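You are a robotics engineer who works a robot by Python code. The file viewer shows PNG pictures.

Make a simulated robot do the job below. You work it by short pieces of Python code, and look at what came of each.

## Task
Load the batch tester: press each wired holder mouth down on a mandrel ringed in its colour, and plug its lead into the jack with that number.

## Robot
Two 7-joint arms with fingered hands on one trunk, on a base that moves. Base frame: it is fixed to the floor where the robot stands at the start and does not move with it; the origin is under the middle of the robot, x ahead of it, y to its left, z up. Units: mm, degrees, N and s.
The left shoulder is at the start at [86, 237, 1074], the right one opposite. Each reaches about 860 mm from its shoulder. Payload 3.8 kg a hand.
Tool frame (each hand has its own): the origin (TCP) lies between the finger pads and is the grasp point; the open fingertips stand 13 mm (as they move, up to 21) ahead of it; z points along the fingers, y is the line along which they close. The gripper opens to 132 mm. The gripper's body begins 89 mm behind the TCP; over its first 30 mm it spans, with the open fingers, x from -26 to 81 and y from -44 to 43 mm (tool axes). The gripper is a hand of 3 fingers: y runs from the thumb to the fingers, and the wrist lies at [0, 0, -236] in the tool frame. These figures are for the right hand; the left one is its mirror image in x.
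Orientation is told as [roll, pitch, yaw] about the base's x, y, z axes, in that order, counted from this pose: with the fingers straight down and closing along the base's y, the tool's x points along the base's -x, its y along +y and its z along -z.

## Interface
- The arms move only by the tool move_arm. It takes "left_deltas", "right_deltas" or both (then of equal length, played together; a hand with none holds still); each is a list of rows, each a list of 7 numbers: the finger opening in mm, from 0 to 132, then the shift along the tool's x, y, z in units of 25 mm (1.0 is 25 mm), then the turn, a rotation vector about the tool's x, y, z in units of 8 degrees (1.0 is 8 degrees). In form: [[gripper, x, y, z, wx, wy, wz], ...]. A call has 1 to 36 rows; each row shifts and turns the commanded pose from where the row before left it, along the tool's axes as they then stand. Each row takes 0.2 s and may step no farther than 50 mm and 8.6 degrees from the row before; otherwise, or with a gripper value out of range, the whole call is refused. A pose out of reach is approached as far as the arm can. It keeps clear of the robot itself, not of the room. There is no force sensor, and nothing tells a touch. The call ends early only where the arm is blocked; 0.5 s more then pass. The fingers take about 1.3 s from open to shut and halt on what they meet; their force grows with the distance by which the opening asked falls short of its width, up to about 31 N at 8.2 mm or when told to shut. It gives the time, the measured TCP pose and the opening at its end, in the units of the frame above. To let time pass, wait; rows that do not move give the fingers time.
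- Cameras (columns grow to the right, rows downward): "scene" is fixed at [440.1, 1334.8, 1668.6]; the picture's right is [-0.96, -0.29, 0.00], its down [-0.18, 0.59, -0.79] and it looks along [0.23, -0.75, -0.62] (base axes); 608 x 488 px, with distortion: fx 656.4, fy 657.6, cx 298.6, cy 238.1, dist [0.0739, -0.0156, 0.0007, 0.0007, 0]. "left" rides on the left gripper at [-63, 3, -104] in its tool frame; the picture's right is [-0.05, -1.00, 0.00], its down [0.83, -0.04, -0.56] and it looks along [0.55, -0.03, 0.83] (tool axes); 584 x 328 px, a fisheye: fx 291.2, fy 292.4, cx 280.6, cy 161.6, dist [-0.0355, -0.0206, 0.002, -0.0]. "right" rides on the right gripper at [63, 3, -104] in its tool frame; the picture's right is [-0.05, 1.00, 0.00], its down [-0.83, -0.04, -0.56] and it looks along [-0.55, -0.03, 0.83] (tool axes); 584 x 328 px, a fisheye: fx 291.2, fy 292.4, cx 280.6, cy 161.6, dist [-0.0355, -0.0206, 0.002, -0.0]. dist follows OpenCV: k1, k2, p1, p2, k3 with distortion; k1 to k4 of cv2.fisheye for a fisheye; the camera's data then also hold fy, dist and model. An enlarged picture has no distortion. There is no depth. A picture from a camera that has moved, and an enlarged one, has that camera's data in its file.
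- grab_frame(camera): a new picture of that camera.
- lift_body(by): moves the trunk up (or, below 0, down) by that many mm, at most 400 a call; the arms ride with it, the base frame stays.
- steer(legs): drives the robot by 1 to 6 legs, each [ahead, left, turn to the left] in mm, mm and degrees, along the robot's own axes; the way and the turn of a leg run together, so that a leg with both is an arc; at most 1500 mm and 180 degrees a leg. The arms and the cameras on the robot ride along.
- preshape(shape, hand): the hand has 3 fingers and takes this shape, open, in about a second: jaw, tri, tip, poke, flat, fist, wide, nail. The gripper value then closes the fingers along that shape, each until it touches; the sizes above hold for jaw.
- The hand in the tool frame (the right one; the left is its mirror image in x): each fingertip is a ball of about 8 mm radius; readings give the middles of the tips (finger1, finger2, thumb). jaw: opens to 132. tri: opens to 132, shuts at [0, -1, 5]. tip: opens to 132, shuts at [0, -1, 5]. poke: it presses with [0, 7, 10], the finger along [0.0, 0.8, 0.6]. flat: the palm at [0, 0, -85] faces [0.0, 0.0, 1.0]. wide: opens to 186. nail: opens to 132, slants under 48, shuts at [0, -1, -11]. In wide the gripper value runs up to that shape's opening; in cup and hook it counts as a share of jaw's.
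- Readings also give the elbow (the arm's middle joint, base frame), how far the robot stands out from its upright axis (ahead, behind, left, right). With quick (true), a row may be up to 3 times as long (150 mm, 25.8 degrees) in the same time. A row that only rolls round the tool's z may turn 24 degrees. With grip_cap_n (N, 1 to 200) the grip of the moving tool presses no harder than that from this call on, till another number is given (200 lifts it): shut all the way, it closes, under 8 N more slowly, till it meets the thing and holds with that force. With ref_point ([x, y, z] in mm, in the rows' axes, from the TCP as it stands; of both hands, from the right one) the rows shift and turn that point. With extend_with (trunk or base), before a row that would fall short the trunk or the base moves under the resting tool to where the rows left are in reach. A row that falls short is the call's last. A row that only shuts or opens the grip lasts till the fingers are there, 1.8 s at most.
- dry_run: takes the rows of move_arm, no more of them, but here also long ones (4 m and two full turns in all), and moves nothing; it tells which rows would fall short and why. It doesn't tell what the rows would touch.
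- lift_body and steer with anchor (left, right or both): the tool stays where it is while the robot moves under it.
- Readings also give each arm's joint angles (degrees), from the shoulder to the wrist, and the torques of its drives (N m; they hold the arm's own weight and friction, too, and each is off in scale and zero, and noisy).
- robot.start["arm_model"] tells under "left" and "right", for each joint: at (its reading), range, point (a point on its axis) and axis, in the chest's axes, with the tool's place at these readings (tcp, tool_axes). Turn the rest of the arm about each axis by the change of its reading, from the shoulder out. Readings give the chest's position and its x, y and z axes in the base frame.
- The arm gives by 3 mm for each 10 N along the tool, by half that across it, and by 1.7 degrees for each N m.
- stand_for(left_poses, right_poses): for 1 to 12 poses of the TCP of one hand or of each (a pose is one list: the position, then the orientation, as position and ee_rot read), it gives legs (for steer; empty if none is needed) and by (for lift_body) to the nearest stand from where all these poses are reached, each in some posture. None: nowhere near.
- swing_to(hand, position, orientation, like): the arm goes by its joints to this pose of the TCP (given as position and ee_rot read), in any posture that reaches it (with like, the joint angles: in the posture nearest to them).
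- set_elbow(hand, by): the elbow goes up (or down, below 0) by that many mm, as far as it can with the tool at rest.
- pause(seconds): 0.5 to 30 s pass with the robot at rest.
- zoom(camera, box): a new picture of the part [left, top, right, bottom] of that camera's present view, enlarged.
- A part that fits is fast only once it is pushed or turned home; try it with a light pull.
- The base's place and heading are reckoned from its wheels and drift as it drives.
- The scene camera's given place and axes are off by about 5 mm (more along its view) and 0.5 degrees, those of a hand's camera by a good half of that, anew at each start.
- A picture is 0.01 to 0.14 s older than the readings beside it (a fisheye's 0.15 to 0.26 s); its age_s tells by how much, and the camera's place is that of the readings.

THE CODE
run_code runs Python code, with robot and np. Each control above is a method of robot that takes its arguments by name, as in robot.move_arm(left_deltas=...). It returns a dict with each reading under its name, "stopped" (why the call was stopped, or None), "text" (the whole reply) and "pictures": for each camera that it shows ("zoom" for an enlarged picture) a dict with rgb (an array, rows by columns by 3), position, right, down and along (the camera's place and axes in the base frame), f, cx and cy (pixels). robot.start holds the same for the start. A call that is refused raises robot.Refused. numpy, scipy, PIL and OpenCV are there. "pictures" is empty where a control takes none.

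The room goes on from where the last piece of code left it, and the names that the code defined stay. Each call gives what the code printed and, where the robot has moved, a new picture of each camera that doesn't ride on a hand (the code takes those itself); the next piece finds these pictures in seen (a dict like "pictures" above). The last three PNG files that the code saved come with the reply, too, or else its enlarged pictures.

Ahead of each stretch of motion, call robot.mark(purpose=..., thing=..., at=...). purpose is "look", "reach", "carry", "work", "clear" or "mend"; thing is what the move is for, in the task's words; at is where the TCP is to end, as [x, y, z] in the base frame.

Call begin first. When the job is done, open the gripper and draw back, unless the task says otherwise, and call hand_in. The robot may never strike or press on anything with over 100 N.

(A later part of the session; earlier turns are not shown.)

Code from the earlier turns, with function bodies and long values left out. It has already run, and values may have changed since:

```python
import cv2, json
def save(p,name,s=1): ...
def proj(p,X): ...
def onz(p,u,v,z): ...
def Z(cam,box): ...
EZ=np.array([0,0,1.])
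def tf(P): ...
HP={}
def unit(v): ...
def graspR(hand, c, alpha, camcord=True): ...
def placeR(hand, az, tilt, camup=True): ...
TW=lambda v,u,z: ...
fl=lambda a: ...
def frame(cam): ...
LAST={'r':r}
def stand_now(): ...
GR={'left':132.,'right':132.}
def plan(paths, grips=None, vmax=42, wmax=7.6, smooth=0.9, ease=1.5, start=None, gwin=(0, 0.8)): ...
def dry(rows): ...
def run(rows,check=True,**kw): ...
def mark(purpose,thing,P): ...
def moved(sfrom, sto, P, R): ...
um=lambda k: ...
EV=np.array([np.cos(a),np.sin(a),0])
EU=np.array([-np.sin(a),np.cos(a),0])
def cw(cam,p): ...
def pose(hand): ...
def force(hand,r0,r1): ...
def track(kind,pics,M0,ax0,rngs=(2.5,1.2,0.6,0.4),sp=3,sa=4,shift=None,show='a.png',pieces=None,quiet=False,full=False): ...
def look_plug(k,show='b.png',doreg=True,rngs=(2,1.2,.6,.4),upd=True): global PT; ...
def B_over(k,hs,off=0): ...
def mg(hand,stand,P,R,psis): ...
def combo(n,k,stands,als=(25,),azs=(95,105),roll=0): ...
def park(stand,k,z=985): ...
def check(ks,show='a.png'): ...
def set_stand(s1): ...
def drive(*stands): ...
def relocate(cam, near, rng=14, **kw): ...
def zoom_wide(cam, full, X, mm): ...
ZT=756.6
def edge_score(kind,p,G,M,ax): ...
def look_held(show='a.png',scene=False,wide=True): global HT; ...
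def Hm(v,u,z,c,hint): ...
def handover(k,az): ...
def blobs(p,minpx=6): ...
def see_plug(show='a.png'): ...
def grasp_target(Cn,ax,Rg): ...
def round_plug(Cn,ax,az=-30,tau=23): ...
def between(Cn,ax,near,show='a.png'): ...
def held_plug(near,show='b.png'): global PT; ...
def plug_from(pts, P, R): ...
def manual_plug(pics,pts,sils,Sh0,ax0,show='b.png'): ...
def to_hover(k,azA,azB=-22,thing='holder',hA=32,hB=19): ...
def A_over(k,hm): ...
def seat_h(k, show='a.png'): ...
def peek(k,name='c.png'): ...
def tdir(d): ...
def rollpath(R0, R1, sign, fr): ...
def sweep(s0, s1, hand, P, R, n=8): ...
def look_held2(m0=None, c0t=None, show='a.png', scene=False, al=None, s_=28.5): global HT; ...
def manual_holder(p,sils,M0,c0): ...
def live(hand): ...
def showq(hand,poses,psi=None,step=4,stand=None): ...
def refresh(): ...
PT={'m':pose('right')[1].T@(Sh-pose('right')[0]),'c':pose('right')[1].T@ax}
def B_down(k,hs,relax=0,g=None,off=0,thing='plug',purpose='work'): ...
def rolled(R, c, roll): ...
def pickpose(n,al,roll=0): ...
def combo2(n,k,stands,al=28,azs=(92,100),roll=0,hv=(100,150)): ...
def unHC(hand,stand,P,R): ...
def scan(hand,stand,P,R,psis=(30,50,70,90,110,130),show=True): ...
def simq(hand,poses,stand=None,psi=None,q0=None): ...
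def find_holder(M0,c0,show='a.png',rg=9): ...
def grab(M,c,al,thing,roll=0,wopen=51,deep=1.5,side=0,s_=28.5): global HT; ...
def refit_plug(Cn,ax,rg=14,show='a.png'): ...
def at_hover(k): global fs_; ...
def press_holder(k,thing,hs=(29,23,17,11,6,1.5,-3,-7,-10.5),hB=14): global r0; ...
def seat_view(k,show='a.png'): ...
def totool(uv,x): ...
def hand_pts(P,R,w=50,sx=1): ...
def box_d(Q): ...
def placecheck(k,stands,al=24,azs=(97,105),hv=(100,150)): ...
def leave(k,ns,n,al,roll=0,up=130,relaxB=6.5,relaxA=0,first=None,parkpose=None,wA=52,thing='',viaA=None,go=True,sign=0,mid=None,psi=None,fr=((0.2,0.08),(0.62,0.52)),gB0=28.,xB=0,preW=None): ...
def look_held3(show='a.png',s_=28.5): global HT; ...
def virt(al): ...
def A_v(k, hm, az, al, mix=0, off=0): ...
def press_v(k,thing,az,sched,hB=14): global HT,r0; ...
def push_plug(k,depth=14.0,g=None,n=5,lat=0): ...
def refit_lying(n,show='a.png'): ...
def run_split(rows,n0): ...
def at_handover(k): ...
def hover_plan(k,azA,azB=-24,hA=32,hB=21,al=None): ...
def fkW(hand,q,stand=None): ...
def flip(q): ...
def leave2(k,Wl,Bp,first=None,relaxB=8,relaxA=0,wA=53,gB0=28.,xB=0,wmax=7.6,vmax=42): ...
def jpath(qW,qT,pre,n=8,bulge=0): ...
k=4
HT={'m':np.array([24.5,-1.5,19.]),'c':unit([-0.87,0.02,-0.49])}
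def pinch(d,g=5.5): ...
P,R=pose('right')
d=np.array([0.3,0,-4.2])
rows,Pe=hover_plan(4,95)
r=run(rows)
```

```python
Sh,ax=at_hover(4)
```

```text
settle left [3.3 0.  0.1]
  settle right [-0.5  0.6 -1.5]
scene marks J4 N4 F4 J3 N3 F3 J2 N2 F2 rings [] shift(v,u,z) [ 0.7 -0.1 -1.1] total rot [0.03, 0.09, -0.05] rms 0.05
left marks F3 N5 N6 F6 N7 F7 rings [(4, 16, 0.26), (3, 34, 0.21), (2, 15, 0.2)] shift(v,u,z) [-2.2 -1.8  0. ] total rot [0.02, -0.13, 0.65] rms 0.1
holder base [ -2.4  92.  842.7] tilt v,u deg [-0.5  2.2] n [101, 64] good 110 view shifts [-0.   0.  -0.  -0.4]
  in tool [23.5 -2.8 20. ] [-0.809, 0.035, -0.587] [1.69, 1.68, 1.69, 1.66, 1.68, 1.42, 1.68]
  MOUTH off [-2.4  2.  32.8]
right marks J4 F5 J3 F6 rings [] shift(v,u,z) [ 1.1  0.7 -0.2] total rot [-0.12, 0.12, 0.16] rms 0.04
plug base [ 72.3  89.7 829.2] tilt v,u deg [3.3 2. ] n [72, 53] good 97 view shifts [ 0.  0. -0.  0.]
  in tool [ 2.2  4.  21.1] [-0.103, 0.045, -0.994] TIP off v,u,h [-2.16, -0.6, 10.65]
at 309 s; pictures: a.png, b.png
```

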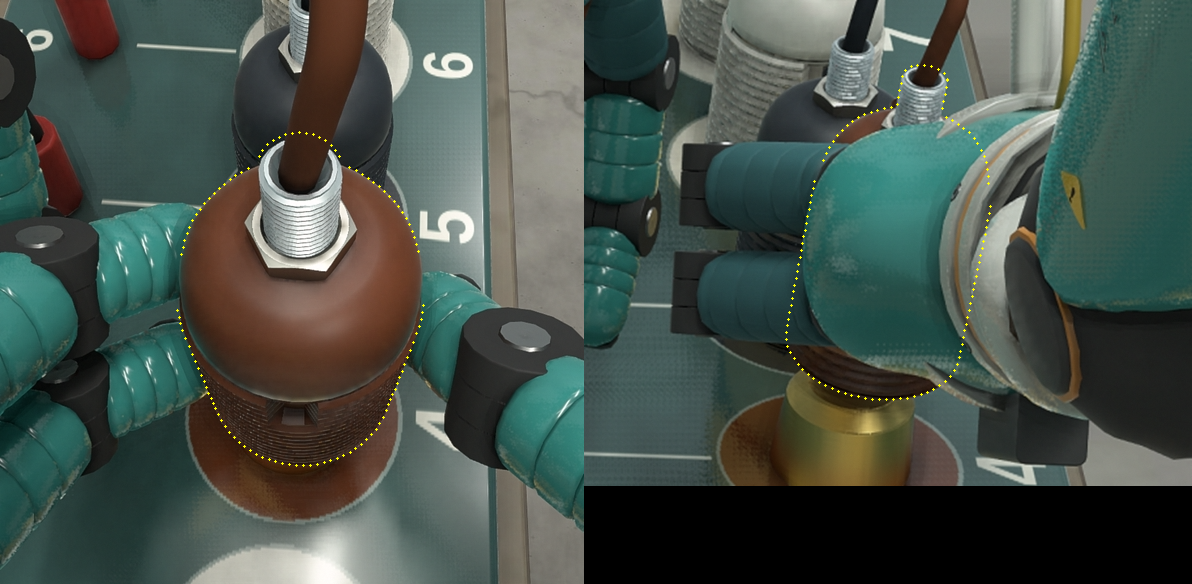

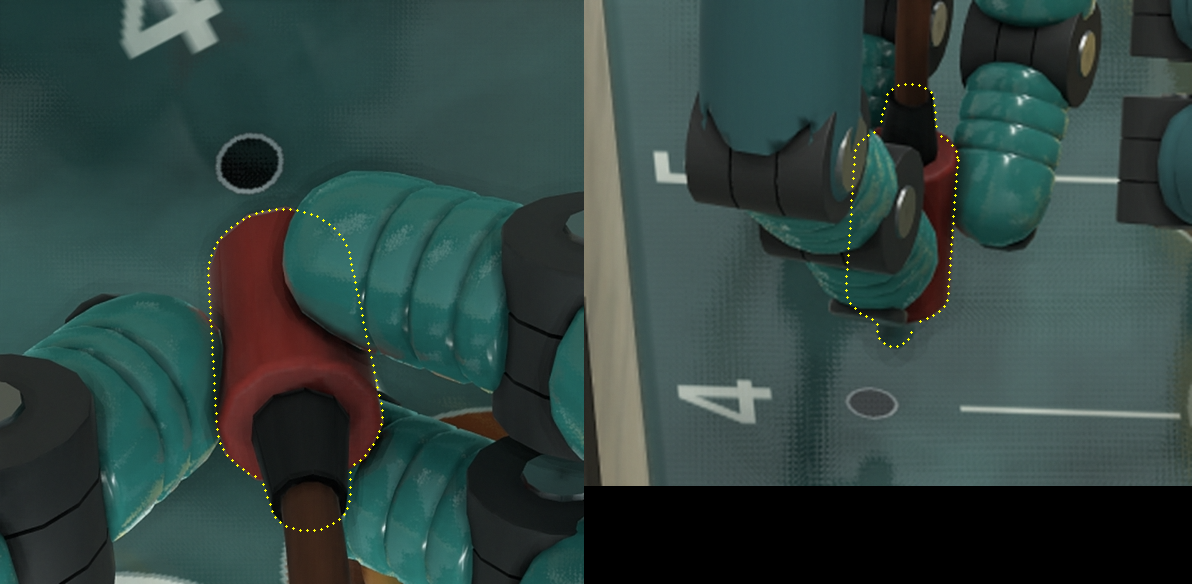

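```python
r=press_holder(4,'brown holder on mandrel 4',hs=(26,19,12,6,1.5,-3,-7,-10.5,-11,-7,-3))
```

```text
rows 11
t 312.3 stopped None stand [-381.3  326.5   -4.8] trunk [-378.0, 104.0]
  left [ -1.2  91.8 838.6] w 31.9 q [ 147.   20. -132.  110.  139.   25.   72.] swivel 151 elbow [  -6.  440. 1226.]
  right [ 76.6  94.3 846.5] w 7.2 q [116.  69. -89. 104. -76.  82. -13.] swivel 105 elbow [ -82. -131. 1142.]
  mouth by hand [-2.7 -1.  -2.1] force [ 0.   4.8 -2.2] seat height by scene -0.25
at 313 s; pictures: scene, a.png
```

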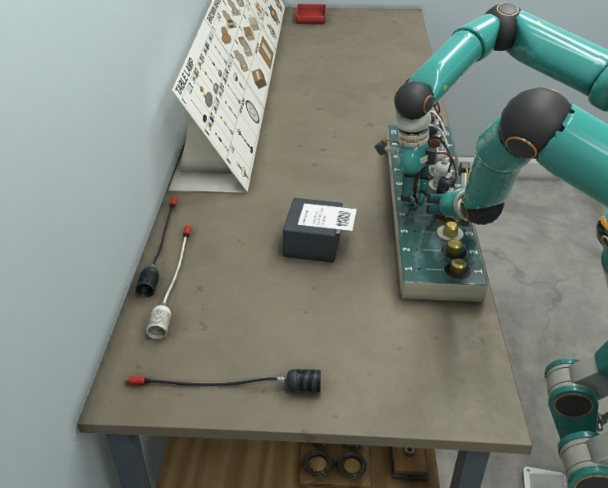

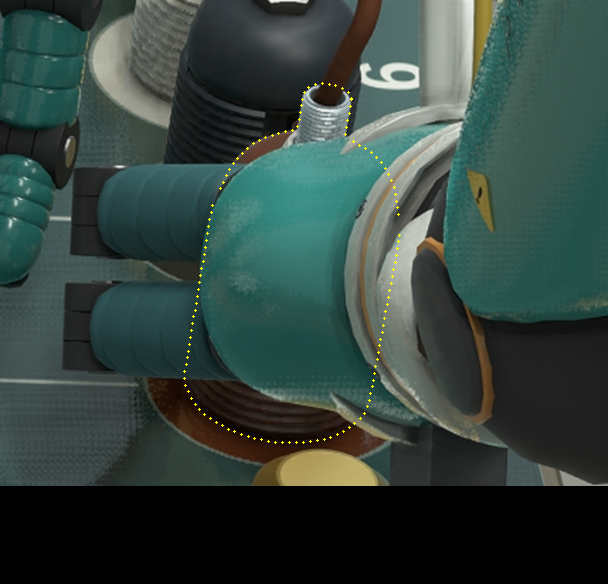

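```python
seat_view(4); Sh,ax=look_plug(k)
```

```text
settle left [ 2.2  0.1 -0.2]
  settle right [0.3 0.7 0.3]
left marks N5 F5 N6 rings [(4, 9, 0.08), (3, 32, 0.16)] shift(v,u,z) [0.1 0.3 1.2] total rot [-0.02, -0.15, 0.65] rms 0.11
holder base [ -0.1  89.4 809.6] tilt v,u deg [0. 1.] n [79, 67] good 103 view shifts [ 0.   0.  -0.2 -0.2]
  MOUTH off [-0.1 -0.6 -0.3]
right marks F5 J3 F6 J1 N1 rings [] shift(v,u,z) [-1.4  0.2 -0.4] total rot [-0.15, -0.08, 0.22] rms 0.06
plug base [ 72.7  90.6 825.3] tilt v,u deg [ 4.5 -0.7] n [67, 47] good 94 view shifts [ 0.   0.  -0.1  0. ]
  in tool [ 1.1  4.4 21. ] [-0.027, 0.026, -0.999] TIP off v,u,h [-1.99, 0.65, 6.72]
at 326 s; pictures: a.png, b.png
```

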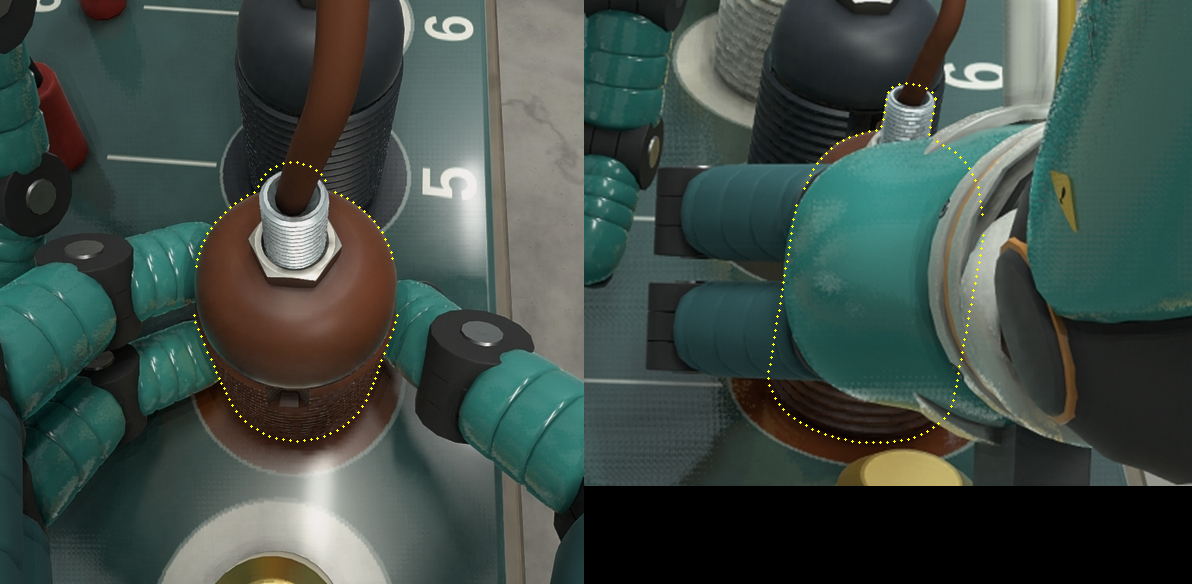

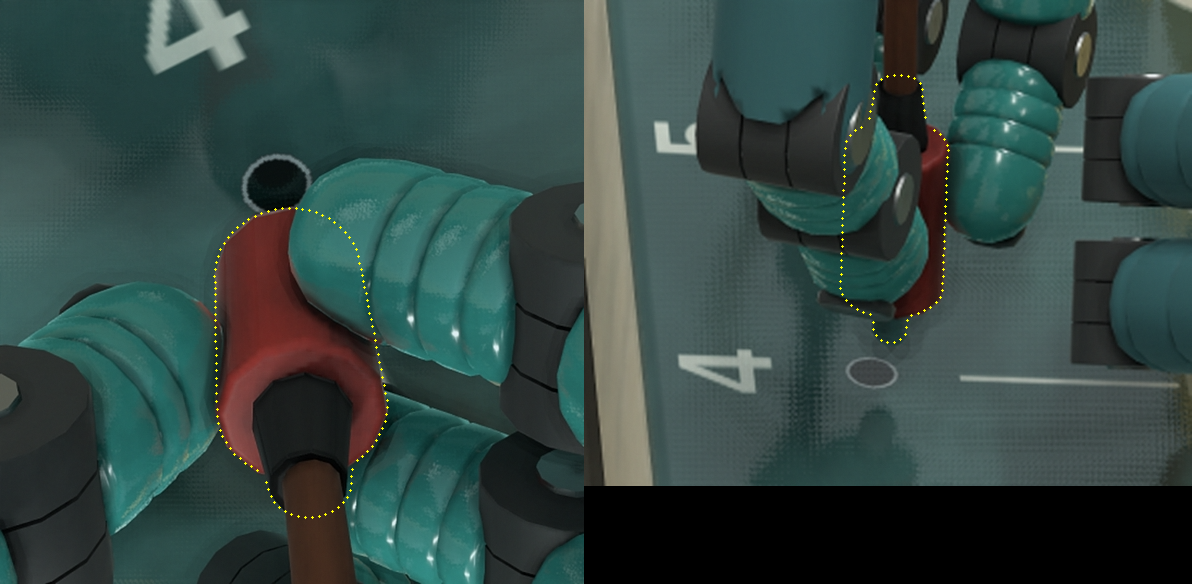

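```python
r0=LAST['r']; r=B_down(k,(13,11,8,5),thing='plug into jack 4',off=EV*0.3); print(force('right',r0,r)[0],r['right_fingertips']); peek(k)
```

```text
rows 4
t 327.5 stopped None stand [-381.3  326.5   -4.8] trunk [-378.0, 104.0]
  left [ -0.8  92.  839.8] w 31.5 q [ 147.   20. -131.  110.  138.   25.   72.] swivel 151 elbow [  -5.  444. 1225.]
  right [ 75.4  95.5 837. ] w 7.0 q [116.  71. -90. 109. -82.  78.  -9.] swivel 105 elbow [ -90. -137. 1140.]
[ 0.4  1.6 -5. ] [[12.1, 11.7, 4.9], [-11.6, 9.8, 5.0], [-0.3, -10.9, 4.5]]
at 327 s; pictures: scene, c.png
```

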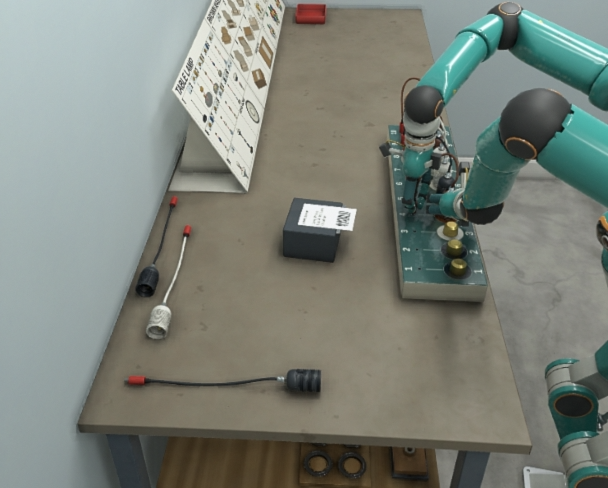

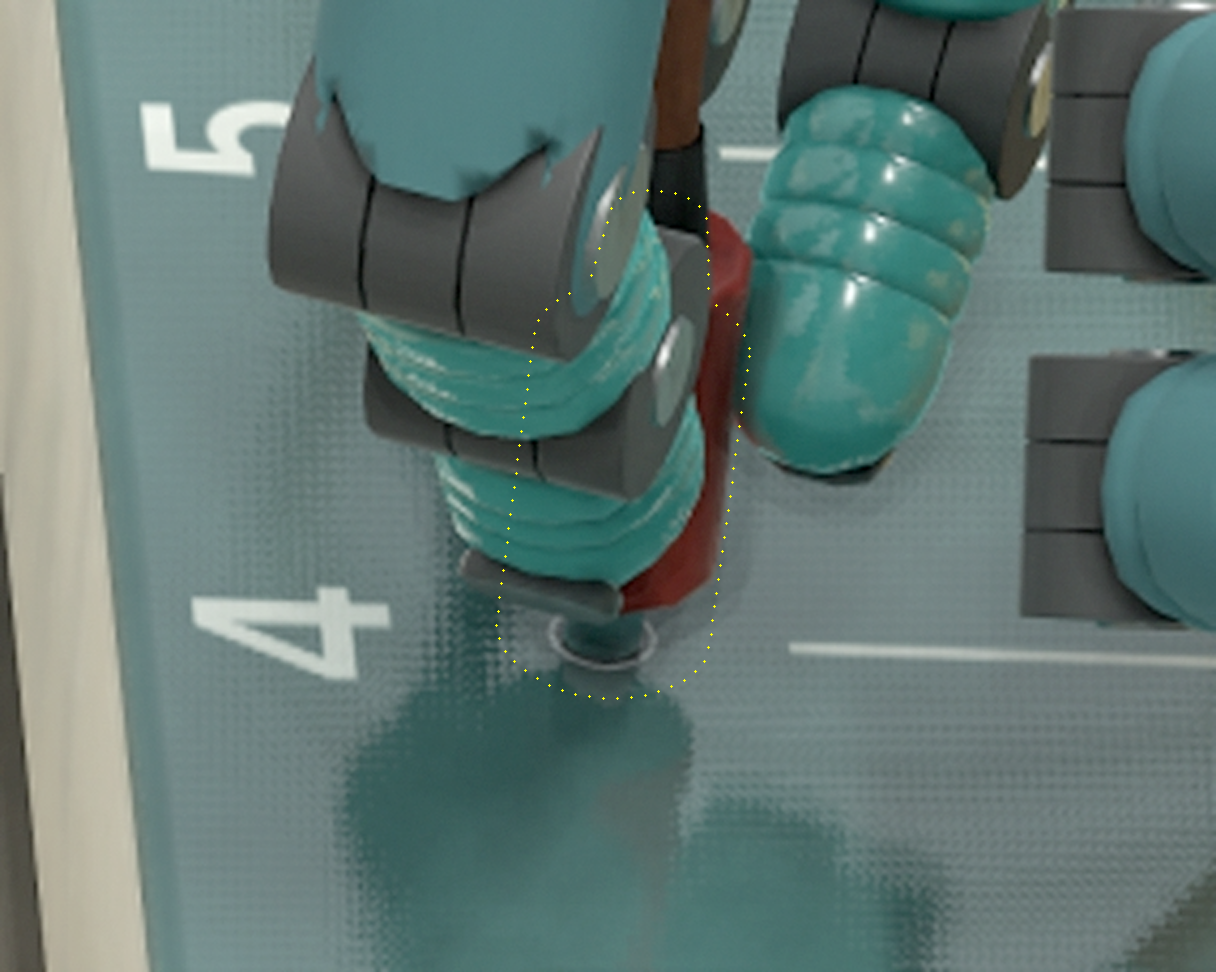

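```python
r=push_plug(4,depth=14.5,g=2.3,lat=-EV*1.3-EU*0.8)
```

```text
rows 6
t 329.2 stopped None stand [-381.3  326.5   -4.8] trunk [-378.0, 104.0]
  left [ -0.9  92.  839.9] w 31.5 q [ 146.   20. -131.  110.  138.   25.   72.] swivel 150 elbow [  -5.  444. 1225.]
  right [ 75.5  93.4 828.1] w 8.6 q [114.  70. -90. 109. -83.  77.  -9.] swivel 105 elbow [ -86. -140. 1134.]
force [ -0.6   0.6 -12.7] [[12.2, 11.0, 3.3], [-11.8, 8.2, 3.3], [-0.3, -9.2, 2.7]]
at 329 s; pictures: scene, c.png
```

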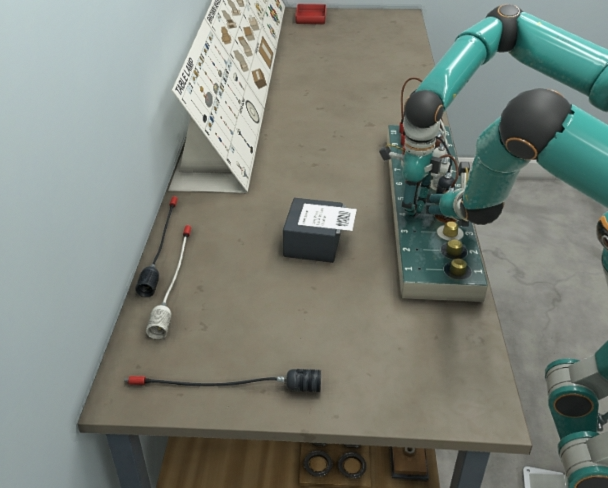

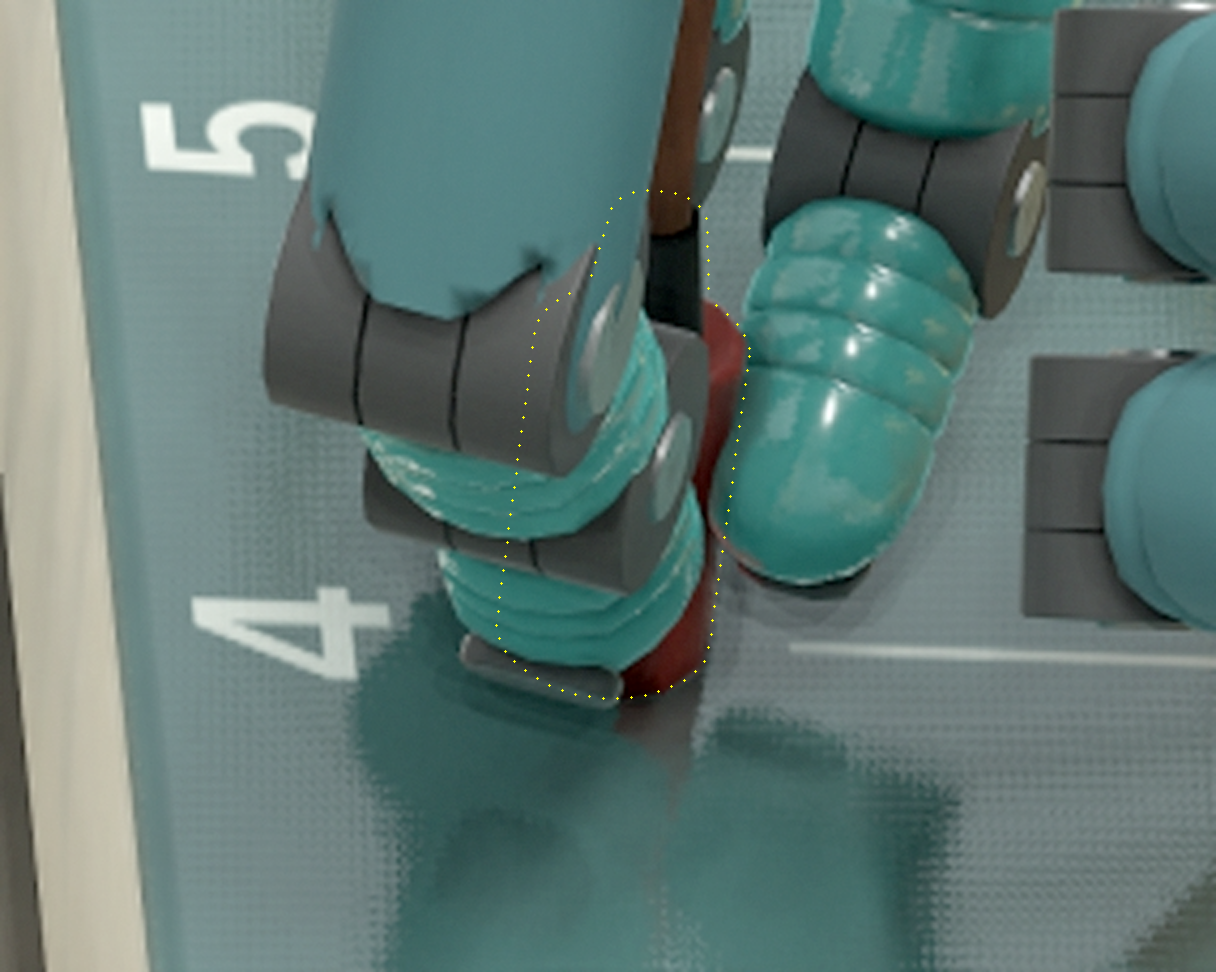

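```python
for roll in (8,14):
    P_,R_=pickpose('w3',29,roll); Q=hand_pts(P_,R_,50); print('roll',roll,'table',round((Q[:,2]-Q[:,3]).min()-ZT,1),'max v',round((Q[:,0]+Q[:,3]).max()))
    for st in [(-295,230,-55),(-300,200,-55),(-300,260,-60),(-300,180,-45),(-310,200,-60),(-290,150,-40),(-310,250,-70)]:
        o=scan('left',st,P_,R_,psis=(70,90,110)); print('  ',st,[(x[0],x[1],np.round(flip(x[2])).astype(int).tolist()) for x in o[1:2]],[int(x[3]) for x in o],'pre',mg('left',st,P_-R_[:,2]*62+EZ*8,R_,(90,)))
print(LAST['r']['stands out'])
save(np.vstack([frame('left')['rgb'],frame('right')['rgb']]),'b.png')
```

```text
roll 8 table 6.6 max v 628
   (-295, 230, -55) [(90, True, [58, 81, -32, 35, 58, -88, 28])] [15, 19, 22] pre [18]
   (-300, 200, -55) [(90, True, [57, 82, -30, 31, 58, -86, 24])] [11, 15, 17] pre [19]
   (-300, 260, -60) [(90, True, [50, 83, -23, 36, 58, -89, 29])] [16, 21, 23] pre [17]
   (-300, 180, -45) [(90, False, [88, 65, -58, 12, 59, -79, 13])] [-99, -99, -99] pre [13]
   (-310, 200, -60) [(90, True, [48, 83, -21, 26, 58, -84, 20])] [8, 11, 13] pre [16]
   (-290, 150, -40) [(90, False, [100, 50, -75, 12, 69, -69, 0])] [-99, -99, -99] pre [11]
   (-310, 250, -70) [(90, True, [17, 84, 8, 34, 58, -87, 25])] [12, 16, 18] pre [19]
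roll 14 table 3.2 max v 623
   (-295, 230, -55) [(90, True, [45, 83, -20, 49, 55, -88, 38])] [20, 27, 33] pre [19]
   (-300, 200, -55) [(90, True, [42, 84, -17, 46, 55, -86, 34])] [20, 25, 29] pre [20]
   (-300, 260, -60) [(90, True, [36, 84, -11, 49, 55, -89, 39])] [20, 26, 34] pre [18]
   (-300, 180, -45) [(90, True, [72, 75, -45, 35, 55, -82, 30])] [17, 22, 24] pre [23]
   (-310, 200, -60) [(90, True, [29, 84, -4, 43, 55, -84, 31])] [17, 23, 26] pre [22]
   (-290, 150, -40) [(90, True, [77, 72, -50, 34, 55, -82, 29])] [16, 20, 23] pre [24]
   (-310, 250, -70) [(90, True, [3, 82, 21, 47, 54, -86, 35])] [20, 26, 30] pre [20]
[575.0, 280.0, 305.0, 511.0]
at 329 s; pictures: b.png
```

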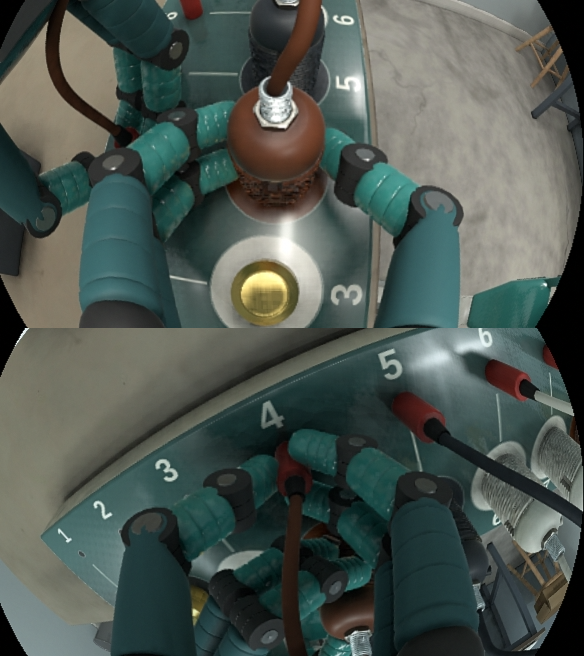

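```python
ns=(-300,220,-52); Pk,Rk=pickpose('w3',29,14); preW=(Pk-Rk[:,2]*62+EZ*8,Rk); sn=stand_now(); pre=moved(ns,sn,*preW); print(tf(pre[0]),tf(robot.start['pictures']['scene']['position']))
Pl,Rl=pose('left'); qT=flip(scan('left',sn,*pre,psis=(105,))[0][2]); print(qT)
Pw=Pl-Rl[:,2]*95+EU*20+EZ*25; qW=simq('left',[(Pl-Rl[:,2]*50,Rl),(Pw,Rl)],psi=146)[-1][:7]; print(qW,tf(Pw))
for f_ in np.linspace(0,1,9):
    P_,R_,E_=fkW('left',qW+(qT-qW)*f_); print(round(f_,2),np.round(tf(P_)),np.round(tdir(-R_[:,2]),2),np.round(tdir(-R_[:,0]),2),np.round(E_))
print(sweep(sn,ns,'left',*pre,n=6)); print(sweep(sn,ns,'right',TW(130,20,1010),np.eye(3),n=6)[:,3:])
ims=[]
for h_ in('left','right'):
    p=robot.start['pictures'][h_]; im=p['rgb'].copy(); X=pre[0]
    if (X-p['position'])@p['along']>0: q=proj(p,X); print(h_,q); cv2.circle(im,(int(q[0]),int(q[1])),5,(255,0,255),2)
    ims.append(im)
save(np.vstack(ims),'a.png',1.3)
```

```text
[  82.1 1059.7  840.7] [ 250.  1262.3 1668.6]
[ 73.5  91.1 -58.6  53.1  70.7 -88.1  41.9]
[ 156.   42. -134.  128.  132.   19.   72.] [ -7.3 189.  920.2]
0.0 [ -2. 193. 916.] [-0.1  0.8  0.6] [ 0.  -0.6  0.8] [ -20.  560. 1290.]
0.12 [ 47. 191. 913.] [-0.1  0.8  0.6] [-0.1 -0.6  0.8] [   4.  598. 1247.]
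0.25 [120. 221. 903.] [-0.1  0.8  0.6] [-0.1 -0.7  0.8] [  16.  637. 1203.]
0.38 [203. 293. 882.] [-0.3  0.7  0.7] [-0.1 -0.8  0.7] [  15.  678. 1162.]
0.5 [274. 410. 850.] [-0.4  0.5  0.8] [ 0.  -0.9  0.5] [   2.  718. 1126.]
0.62 [308. 569. 816.] [-0.4  0.2  0.9] [ 0.2 -0.9  0.3] [ -21.  755. 1100.]
0.75 [287. 750. 794.] [-0.3 -0.1  0.9] [ 0.4 -0.9  0.1] [ -51.  789. 1083.]
0.88 [207. 924. 799.] [-0.1 -0.3  0.9] [ 0.6 -0.7 -0.2] [ -85.  818. 1077.]
1.0 [  82. 1060.  841.] [ 0.2 -0.5  0.8] [ 0.8 -0.5 -0.5] [-120.  839. 1083.]
[[-381.  327.   -5.   82. 1060.  841.]
 [-362.  314.  -13.  197.  977.  841.]
 [-345.  299.  -21.  300.  879.  841.]
 [-330.  282.  -28.  389.  768.  841.]
 [-317.  263.  -36.  461.  646.  841.]
 [-307.  242.  -44.  516.  515.  841.]
 [-300.  220.  -52.  553.  378.  841.]]
[[ 130.   20. 1010.]
 [ 102.  -60. 1010.]
 [  64. -135. 1010.]
 [  16. -204. 1010.]
 [ -41. -266. 1010.]
 [-106. -319. 1010.]
 [-178. -363. 1010.]]
left [-31.9 113.1]
right [620.   94.4]
at 329 s; pictures: a.png
```

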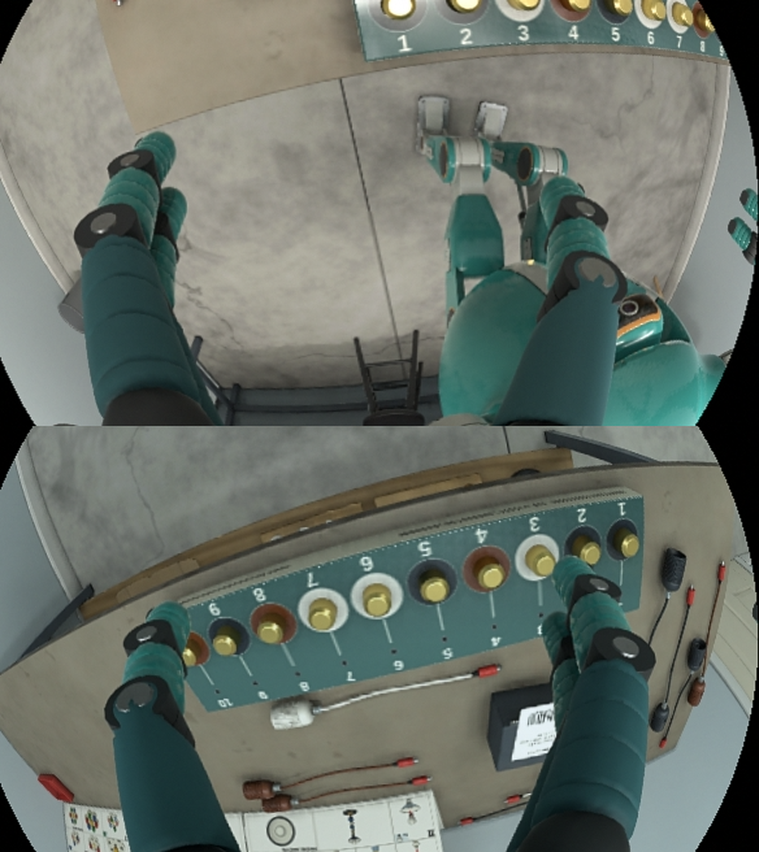

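```python
fs_=cw('scene',frame('scene'))
for u_ in (-270,-300):
    a_=tf(onz(fs_,415,77,900)); b_=tf(onz(fs_,415,77,1000)); print('arch top',a_+(b_-a_)*(u_-a_[1])/(b_[1]-a_[1]))
Bp=(TW(130,20,1020),placeR('right',-38,18,False))
for bl in (EZ*95-EV*40,EZ*95):
    Wl=[(Pl-Rl[:,2]*55,Rl),(Pw,Rl)]+jpath(qW,qT,pre,bulge=bl)
    rows,poses=leave2(4,Wl,Bp,relaxB=7.5,wA=52); ok=dry(rows); print(len(rows['left']),ok)
    if ok: break
print(np.round([tf(p[0]) for p in poses['left'][::3]]))
```

```text
arch top [  57.2 -270.   962.5]
arch top [  53.3 -300.   948.7]
34 True
[[  -2.  103.  848.]
 [   8.  182.  923.]
 [  98.  231.  967.]
 [ 179.  318.  963.]
 [ 234.  424.  941.]
 [ 263.  539.  911.]
 [ 265.  657.  883.]
 [ 248.  774.  858.]
 [ 205.  887.  841.]
 [ 140.  989.  838.]
 [  82. 1060.  841.]]
at 329 s; pictures: scene
```

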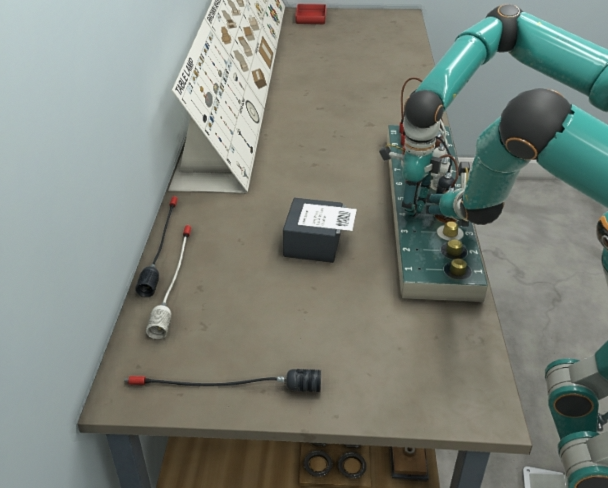

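```python
mark('clear','brown holder and its plug at station 4',pre[0]); r=run(rows); check([4,5])
```

```text
rows 34
t 337.6 stopped None stand [-381.3  326.5   -4.8] trunk [-378.0, 104.0]
  left [  86.3 1060.7  843.2] w 52.3 q [ 112.   90. -123.   51.   96.  -74.   42.] swivel 134 elbow [ -94.  814. 1133.]
  right [ 128.8   19.9 1020.5] w 41.5 q [128.  68. -85.  66. -58. 109. -26.] swivel 98 elbow [ -82. -115. 1188.]
at 338 s; pictures: scene, a.png
```

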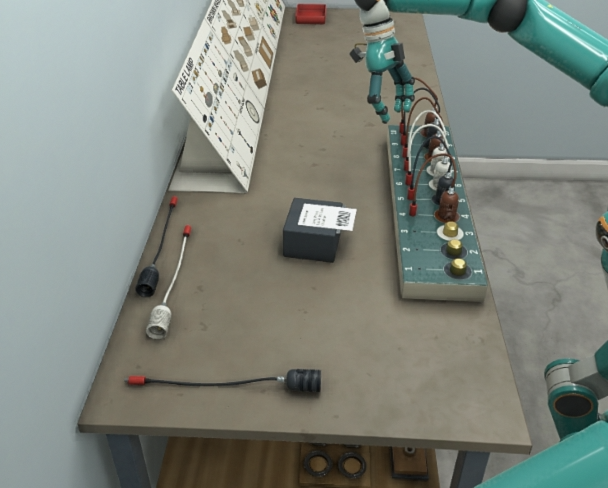

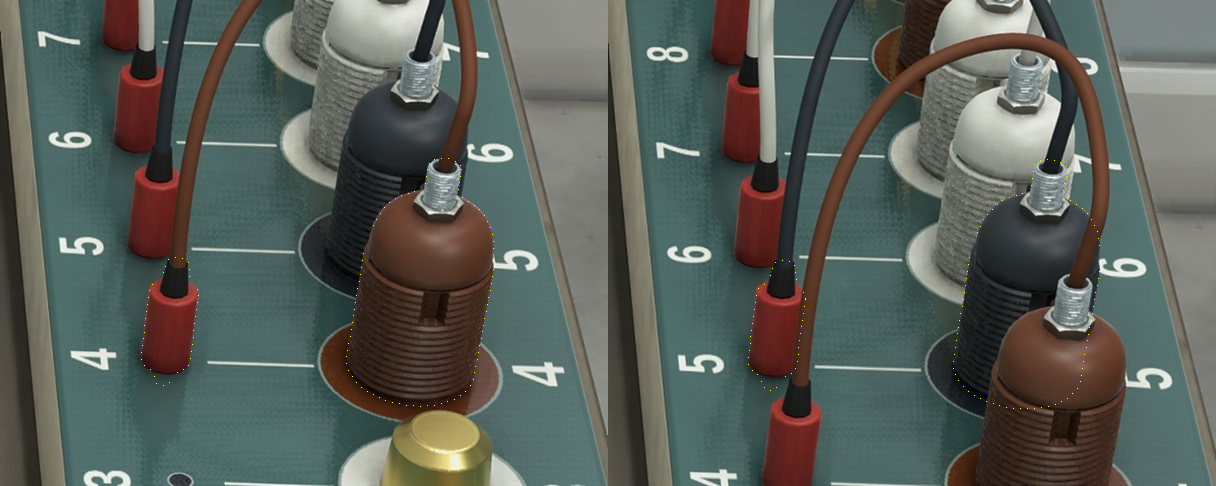

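```python
mark('reach','white holder for station 3',preW[0]); r=drive(ns)
```

```text
legs [[125.7 -56.6 -47.2]]
by wheels [-301.3  223.9  -54.5]
t 340.5 stopped None stand [-300.  220.  -52.] trunk [-376.0, 106.0]
  left [554.9 371.  841.2] w 52.3 q [ 112.   90. -123.   51.   96.  -74.   43.] swivel 134 elbow [ 251.  335. 1133.]
  right [-179.  -367.  1020.6] w 41.5 q [128.  68. -85.  66. -58. 109. -26.] swivel 98 elbow [-420. -304. 1190.]
at 340 s; pictures: scene
```

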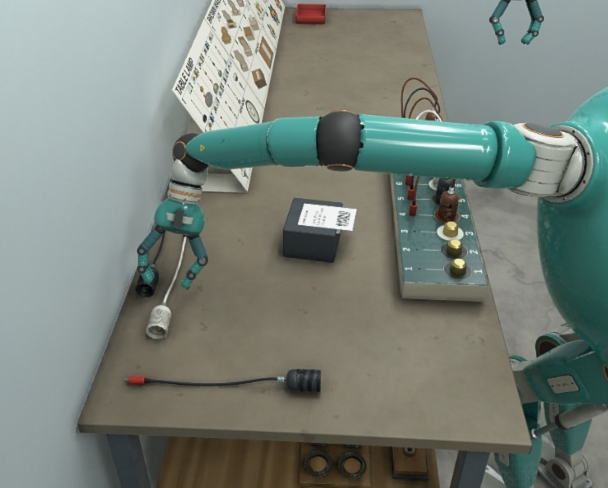

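```python
k=3; refresh(); save(np.vstack([frame('left')['rgb'],frame('right')['rgb']]),'b.png',1.4)
B,N,Pp=HP['w3']; c0=unit((N-B)*[1,1,0]); M,c=find_holder(N-c0*74,c0,rg=18)
```

```text
settle left [ 1.7 -0.2  2.2]
  settle right [-0.1  0.5 -1.5]
holder base [565.8 448.4 777.1] tilt v,u deg [  2.5 -57.2] n [95] good 62 view shifts [-0.  0.]
  axis az -87.5 el -0.4 grip point [567.  419.9 776.9] table+19.2 = 775.8 vs guess [1.6 8.9 1.3]
at 340 s; pictures: b.png, a.png
```

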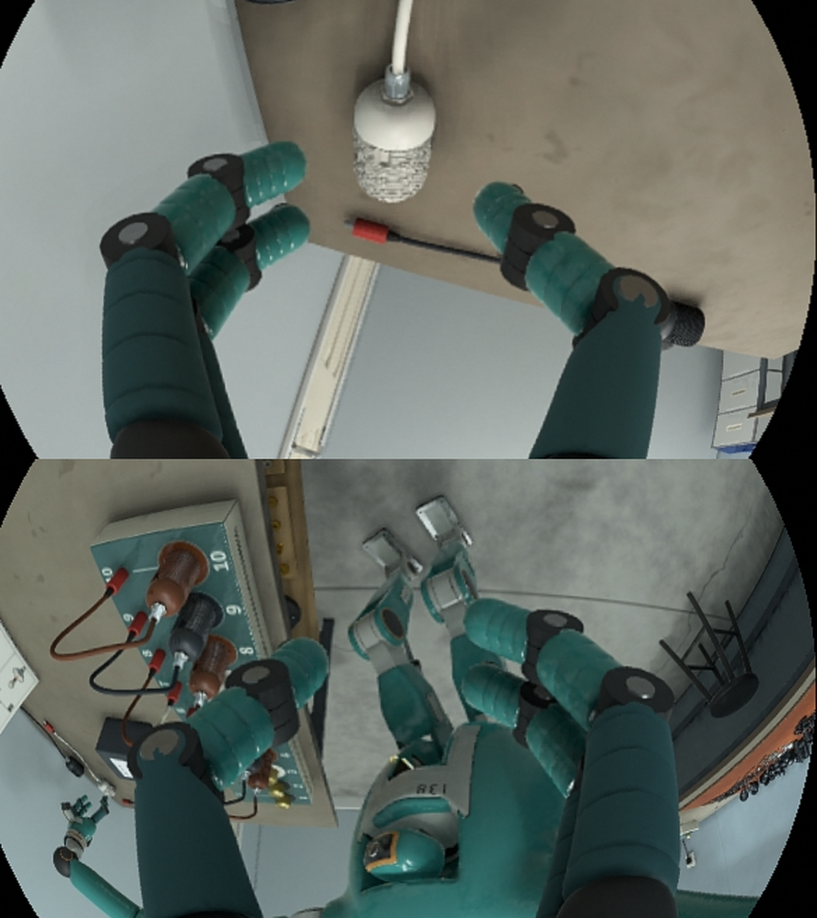

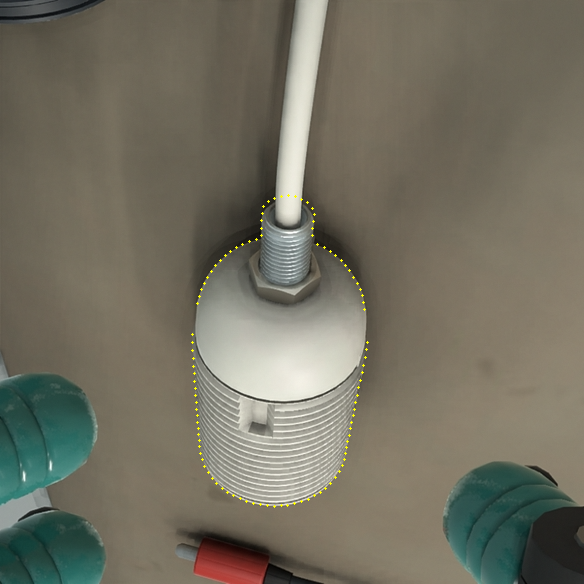

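```python
cc=unit(c*[1,1,0]); Rg=rolled(graspR('left',cc,29),cc,14); G=M+c*28.5-Rg@np.array([0,-0.45,4.5])
rows,poses=plan({'left':[(G-Rg[:,2]*30,Rg)]},{'left':51},vmax=24); mark('reach','white holder for station 3',G); r=run(rows)
```

```text
rows 4
t 341.6 stopped None stand [-300.  220.  -52.] trunk [-376.0, 106.0]
  left [558.2 402.  805.6] w 52.3 q [ 104.   90. -122.   49.  100.  -68.   41.] swivel 140 elbow [ 256.  345. 1116.]
  right [-179.1 -366.9 1020.8] w 41.5 q [128.  68. -85.  66. -58. 109. -26.] swivel 98 elbow [-420. -301. 1189.]
at 342 s; pictures: scene
```

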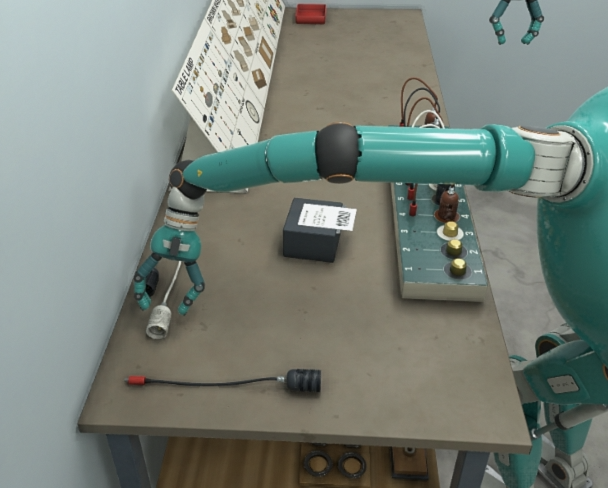

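```python
refresh(); M0=M.copy(); M,c=find_holder(M,cc,rg=9); fl_=cw('left',frame('left')); save(fl_,'b.png',2)
```

```text
settle left [2.4 1.2 0.8]
  settle right [-0.1  0.5 -1.6]
holder base [565.3 450.9 775.5] tilt v,u deg [  2.2 -57.2] n [90] good 71 view shifts [0. 0.]
  axis az -87.8 el 0.8 grip point [566.5 422.4 775.9] table+19.2 = 775.8 vs guess [-0.4  2.5 -1.6]
at 342 s; pictures: a.png, b.png
```

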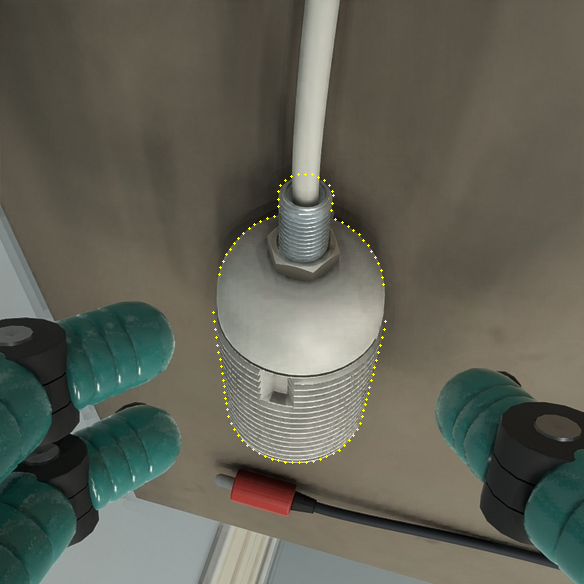

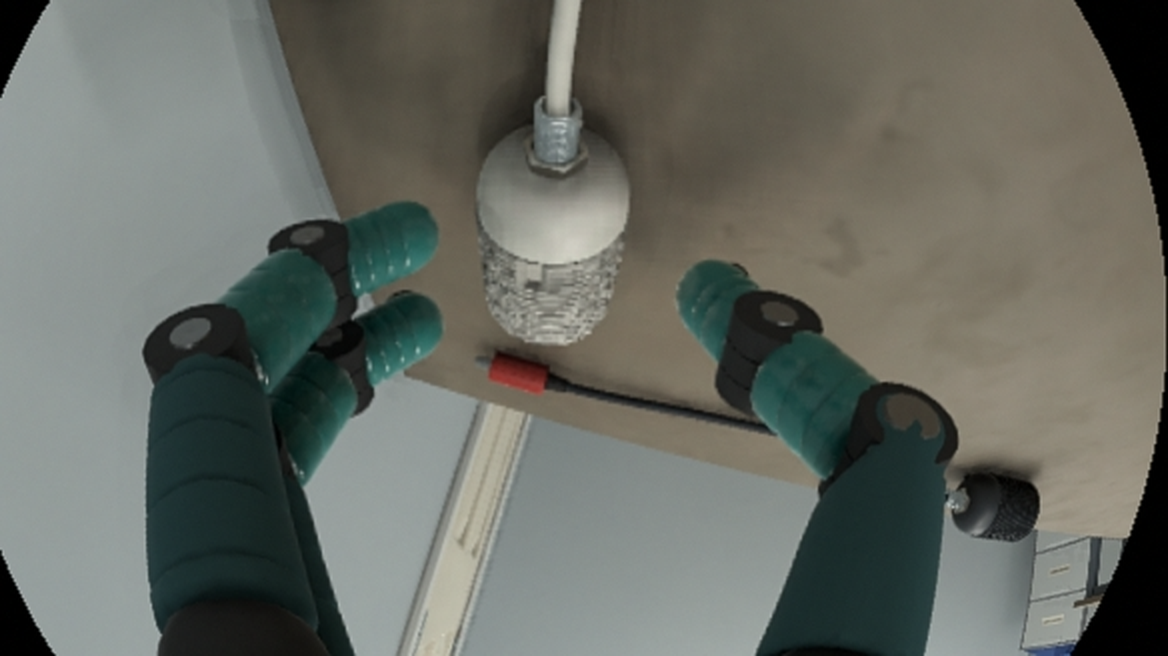

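```python
for uv in ((135,0),(150,50),(168,103),(203,188)): print(tf(onz(fl_,*uv,ZT)))
zA=cw('left',Z('left',[70,0,210,110])); zB=cw('left',Z('left',[170,170,300,328])); fs_=cw('scene',frame('scene')); zC=cw('scene',Z('scene',[40,330,200,488])); zD=cw('scene',Z('scene',[130,120,250,230]))
save(np.hstack([zA['rgb'],zB['rgb']]),'a.png'); save(np.hstack([zC['rgb'],zD['rgb']]),'b.png'); print(tf(fl_['position']))
```

```text
[653.8 372.8 756.6]
[653.2 411.4 756.6]
[653.  465.6 756.6]
[651.5 636.6 756.6]
[550.9 297.8 863. ]
at 342 s; pictures: a.png, b.png
```

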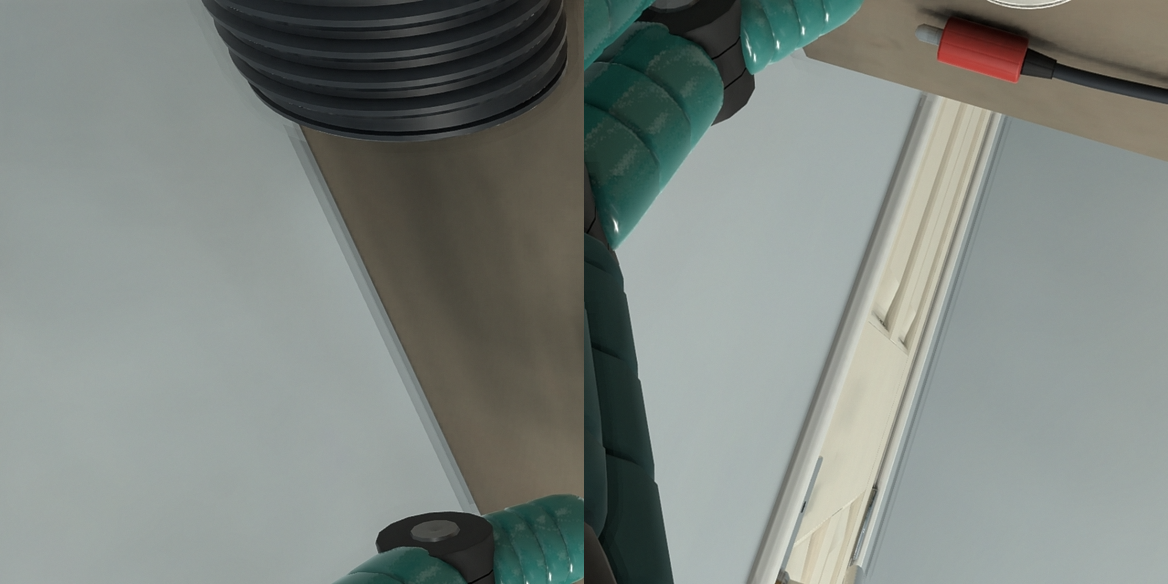

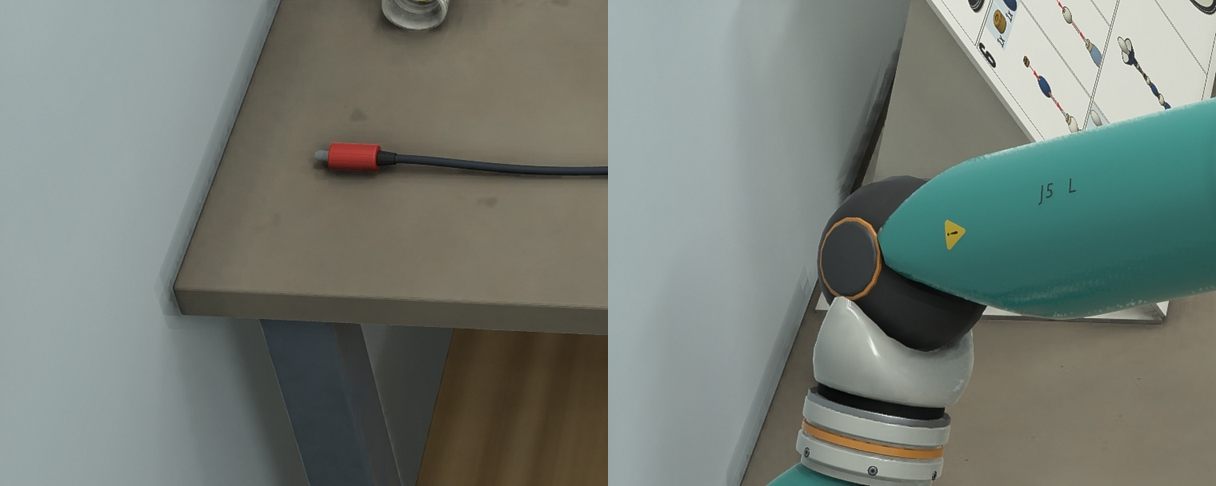

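```python
def grab2(M,c,al,thing,roll=0,wopen=51,deep=1.0,s_=28.5):
    global HT
    cc=unit(c*[1,1,0]); R=rolled(graspR('left',cc,al),cc,roll); G=M+c*s_-EZ*deep-R@np.array([0,-0.45,4.5])
    rows,poses=plan({'left':[(G,R)]},{'left':GR['left']},vmax=16,ease=1.2); rows['left']+=[[0.,0,0,0,0,0,0]]
    mark('reach',thing,G); r=run(rows)
    if r is None: return None
    P,R=pose('left'); print('  err',tdir(P-G),r['left_fingertips']); ct=R.T@cc; HT={'m':np.array([0,-1.5,5.])-ct*s_,'c':ct}; return r
r=grab2(M,c,29,'white holder for station 3',roll=14)
```

```text
rows 5
t 344.2 stopped None stand [-299.9  220.   -52. ] trunk [-376.0, 106.0]
  left [562.5 421.4 779.6] w 32.9 q [  97.   87. -120.   42.  105.  -65.   36.] swivel 145 elbow [ 259.  337. 1092.]
  right [-180.  -366.8 1021.4] w 41.5 q [128.  68. -85.  66. -58. 109. -26.] swivel 98 elbow [-422. -301. 1188.]
  err [-3.5  1.2  0.7] [[-11.7, 22.4, 4.9], [11.5, 21.7, 4.8], [0.4, -24.3, 2.4]]
at 344 s; pictures: scene
```

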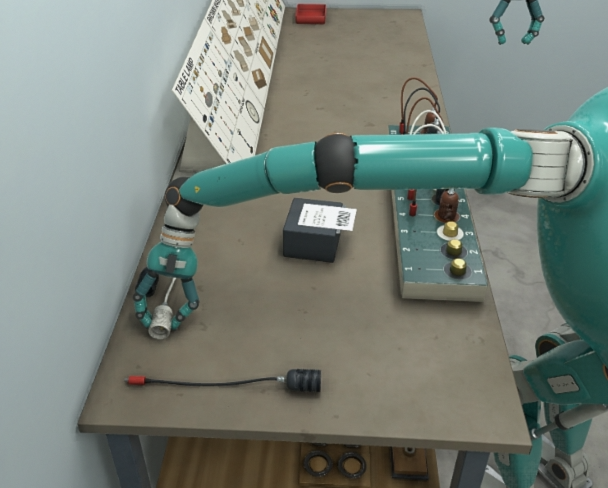

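```python
refresh(); M,c=look_held(wide=False)
```

```text
settle left [ 2.5 -0.1  2. ]
  settle right [ 0.8  0.  -0.8]
holder base [560.9 449.2 777.4] tilt v,u deg [  4.4 -57.1] n [122] good 93 view shifts [ 0. -0.]
  in tool [22.8 -3.9 16.5] [-0.868, 0.036, -0.495] [1.74, 1.42, 1.52, 1.46, 1.27, 1.74, 1.31]
at 344 s; pictures: a.png
```

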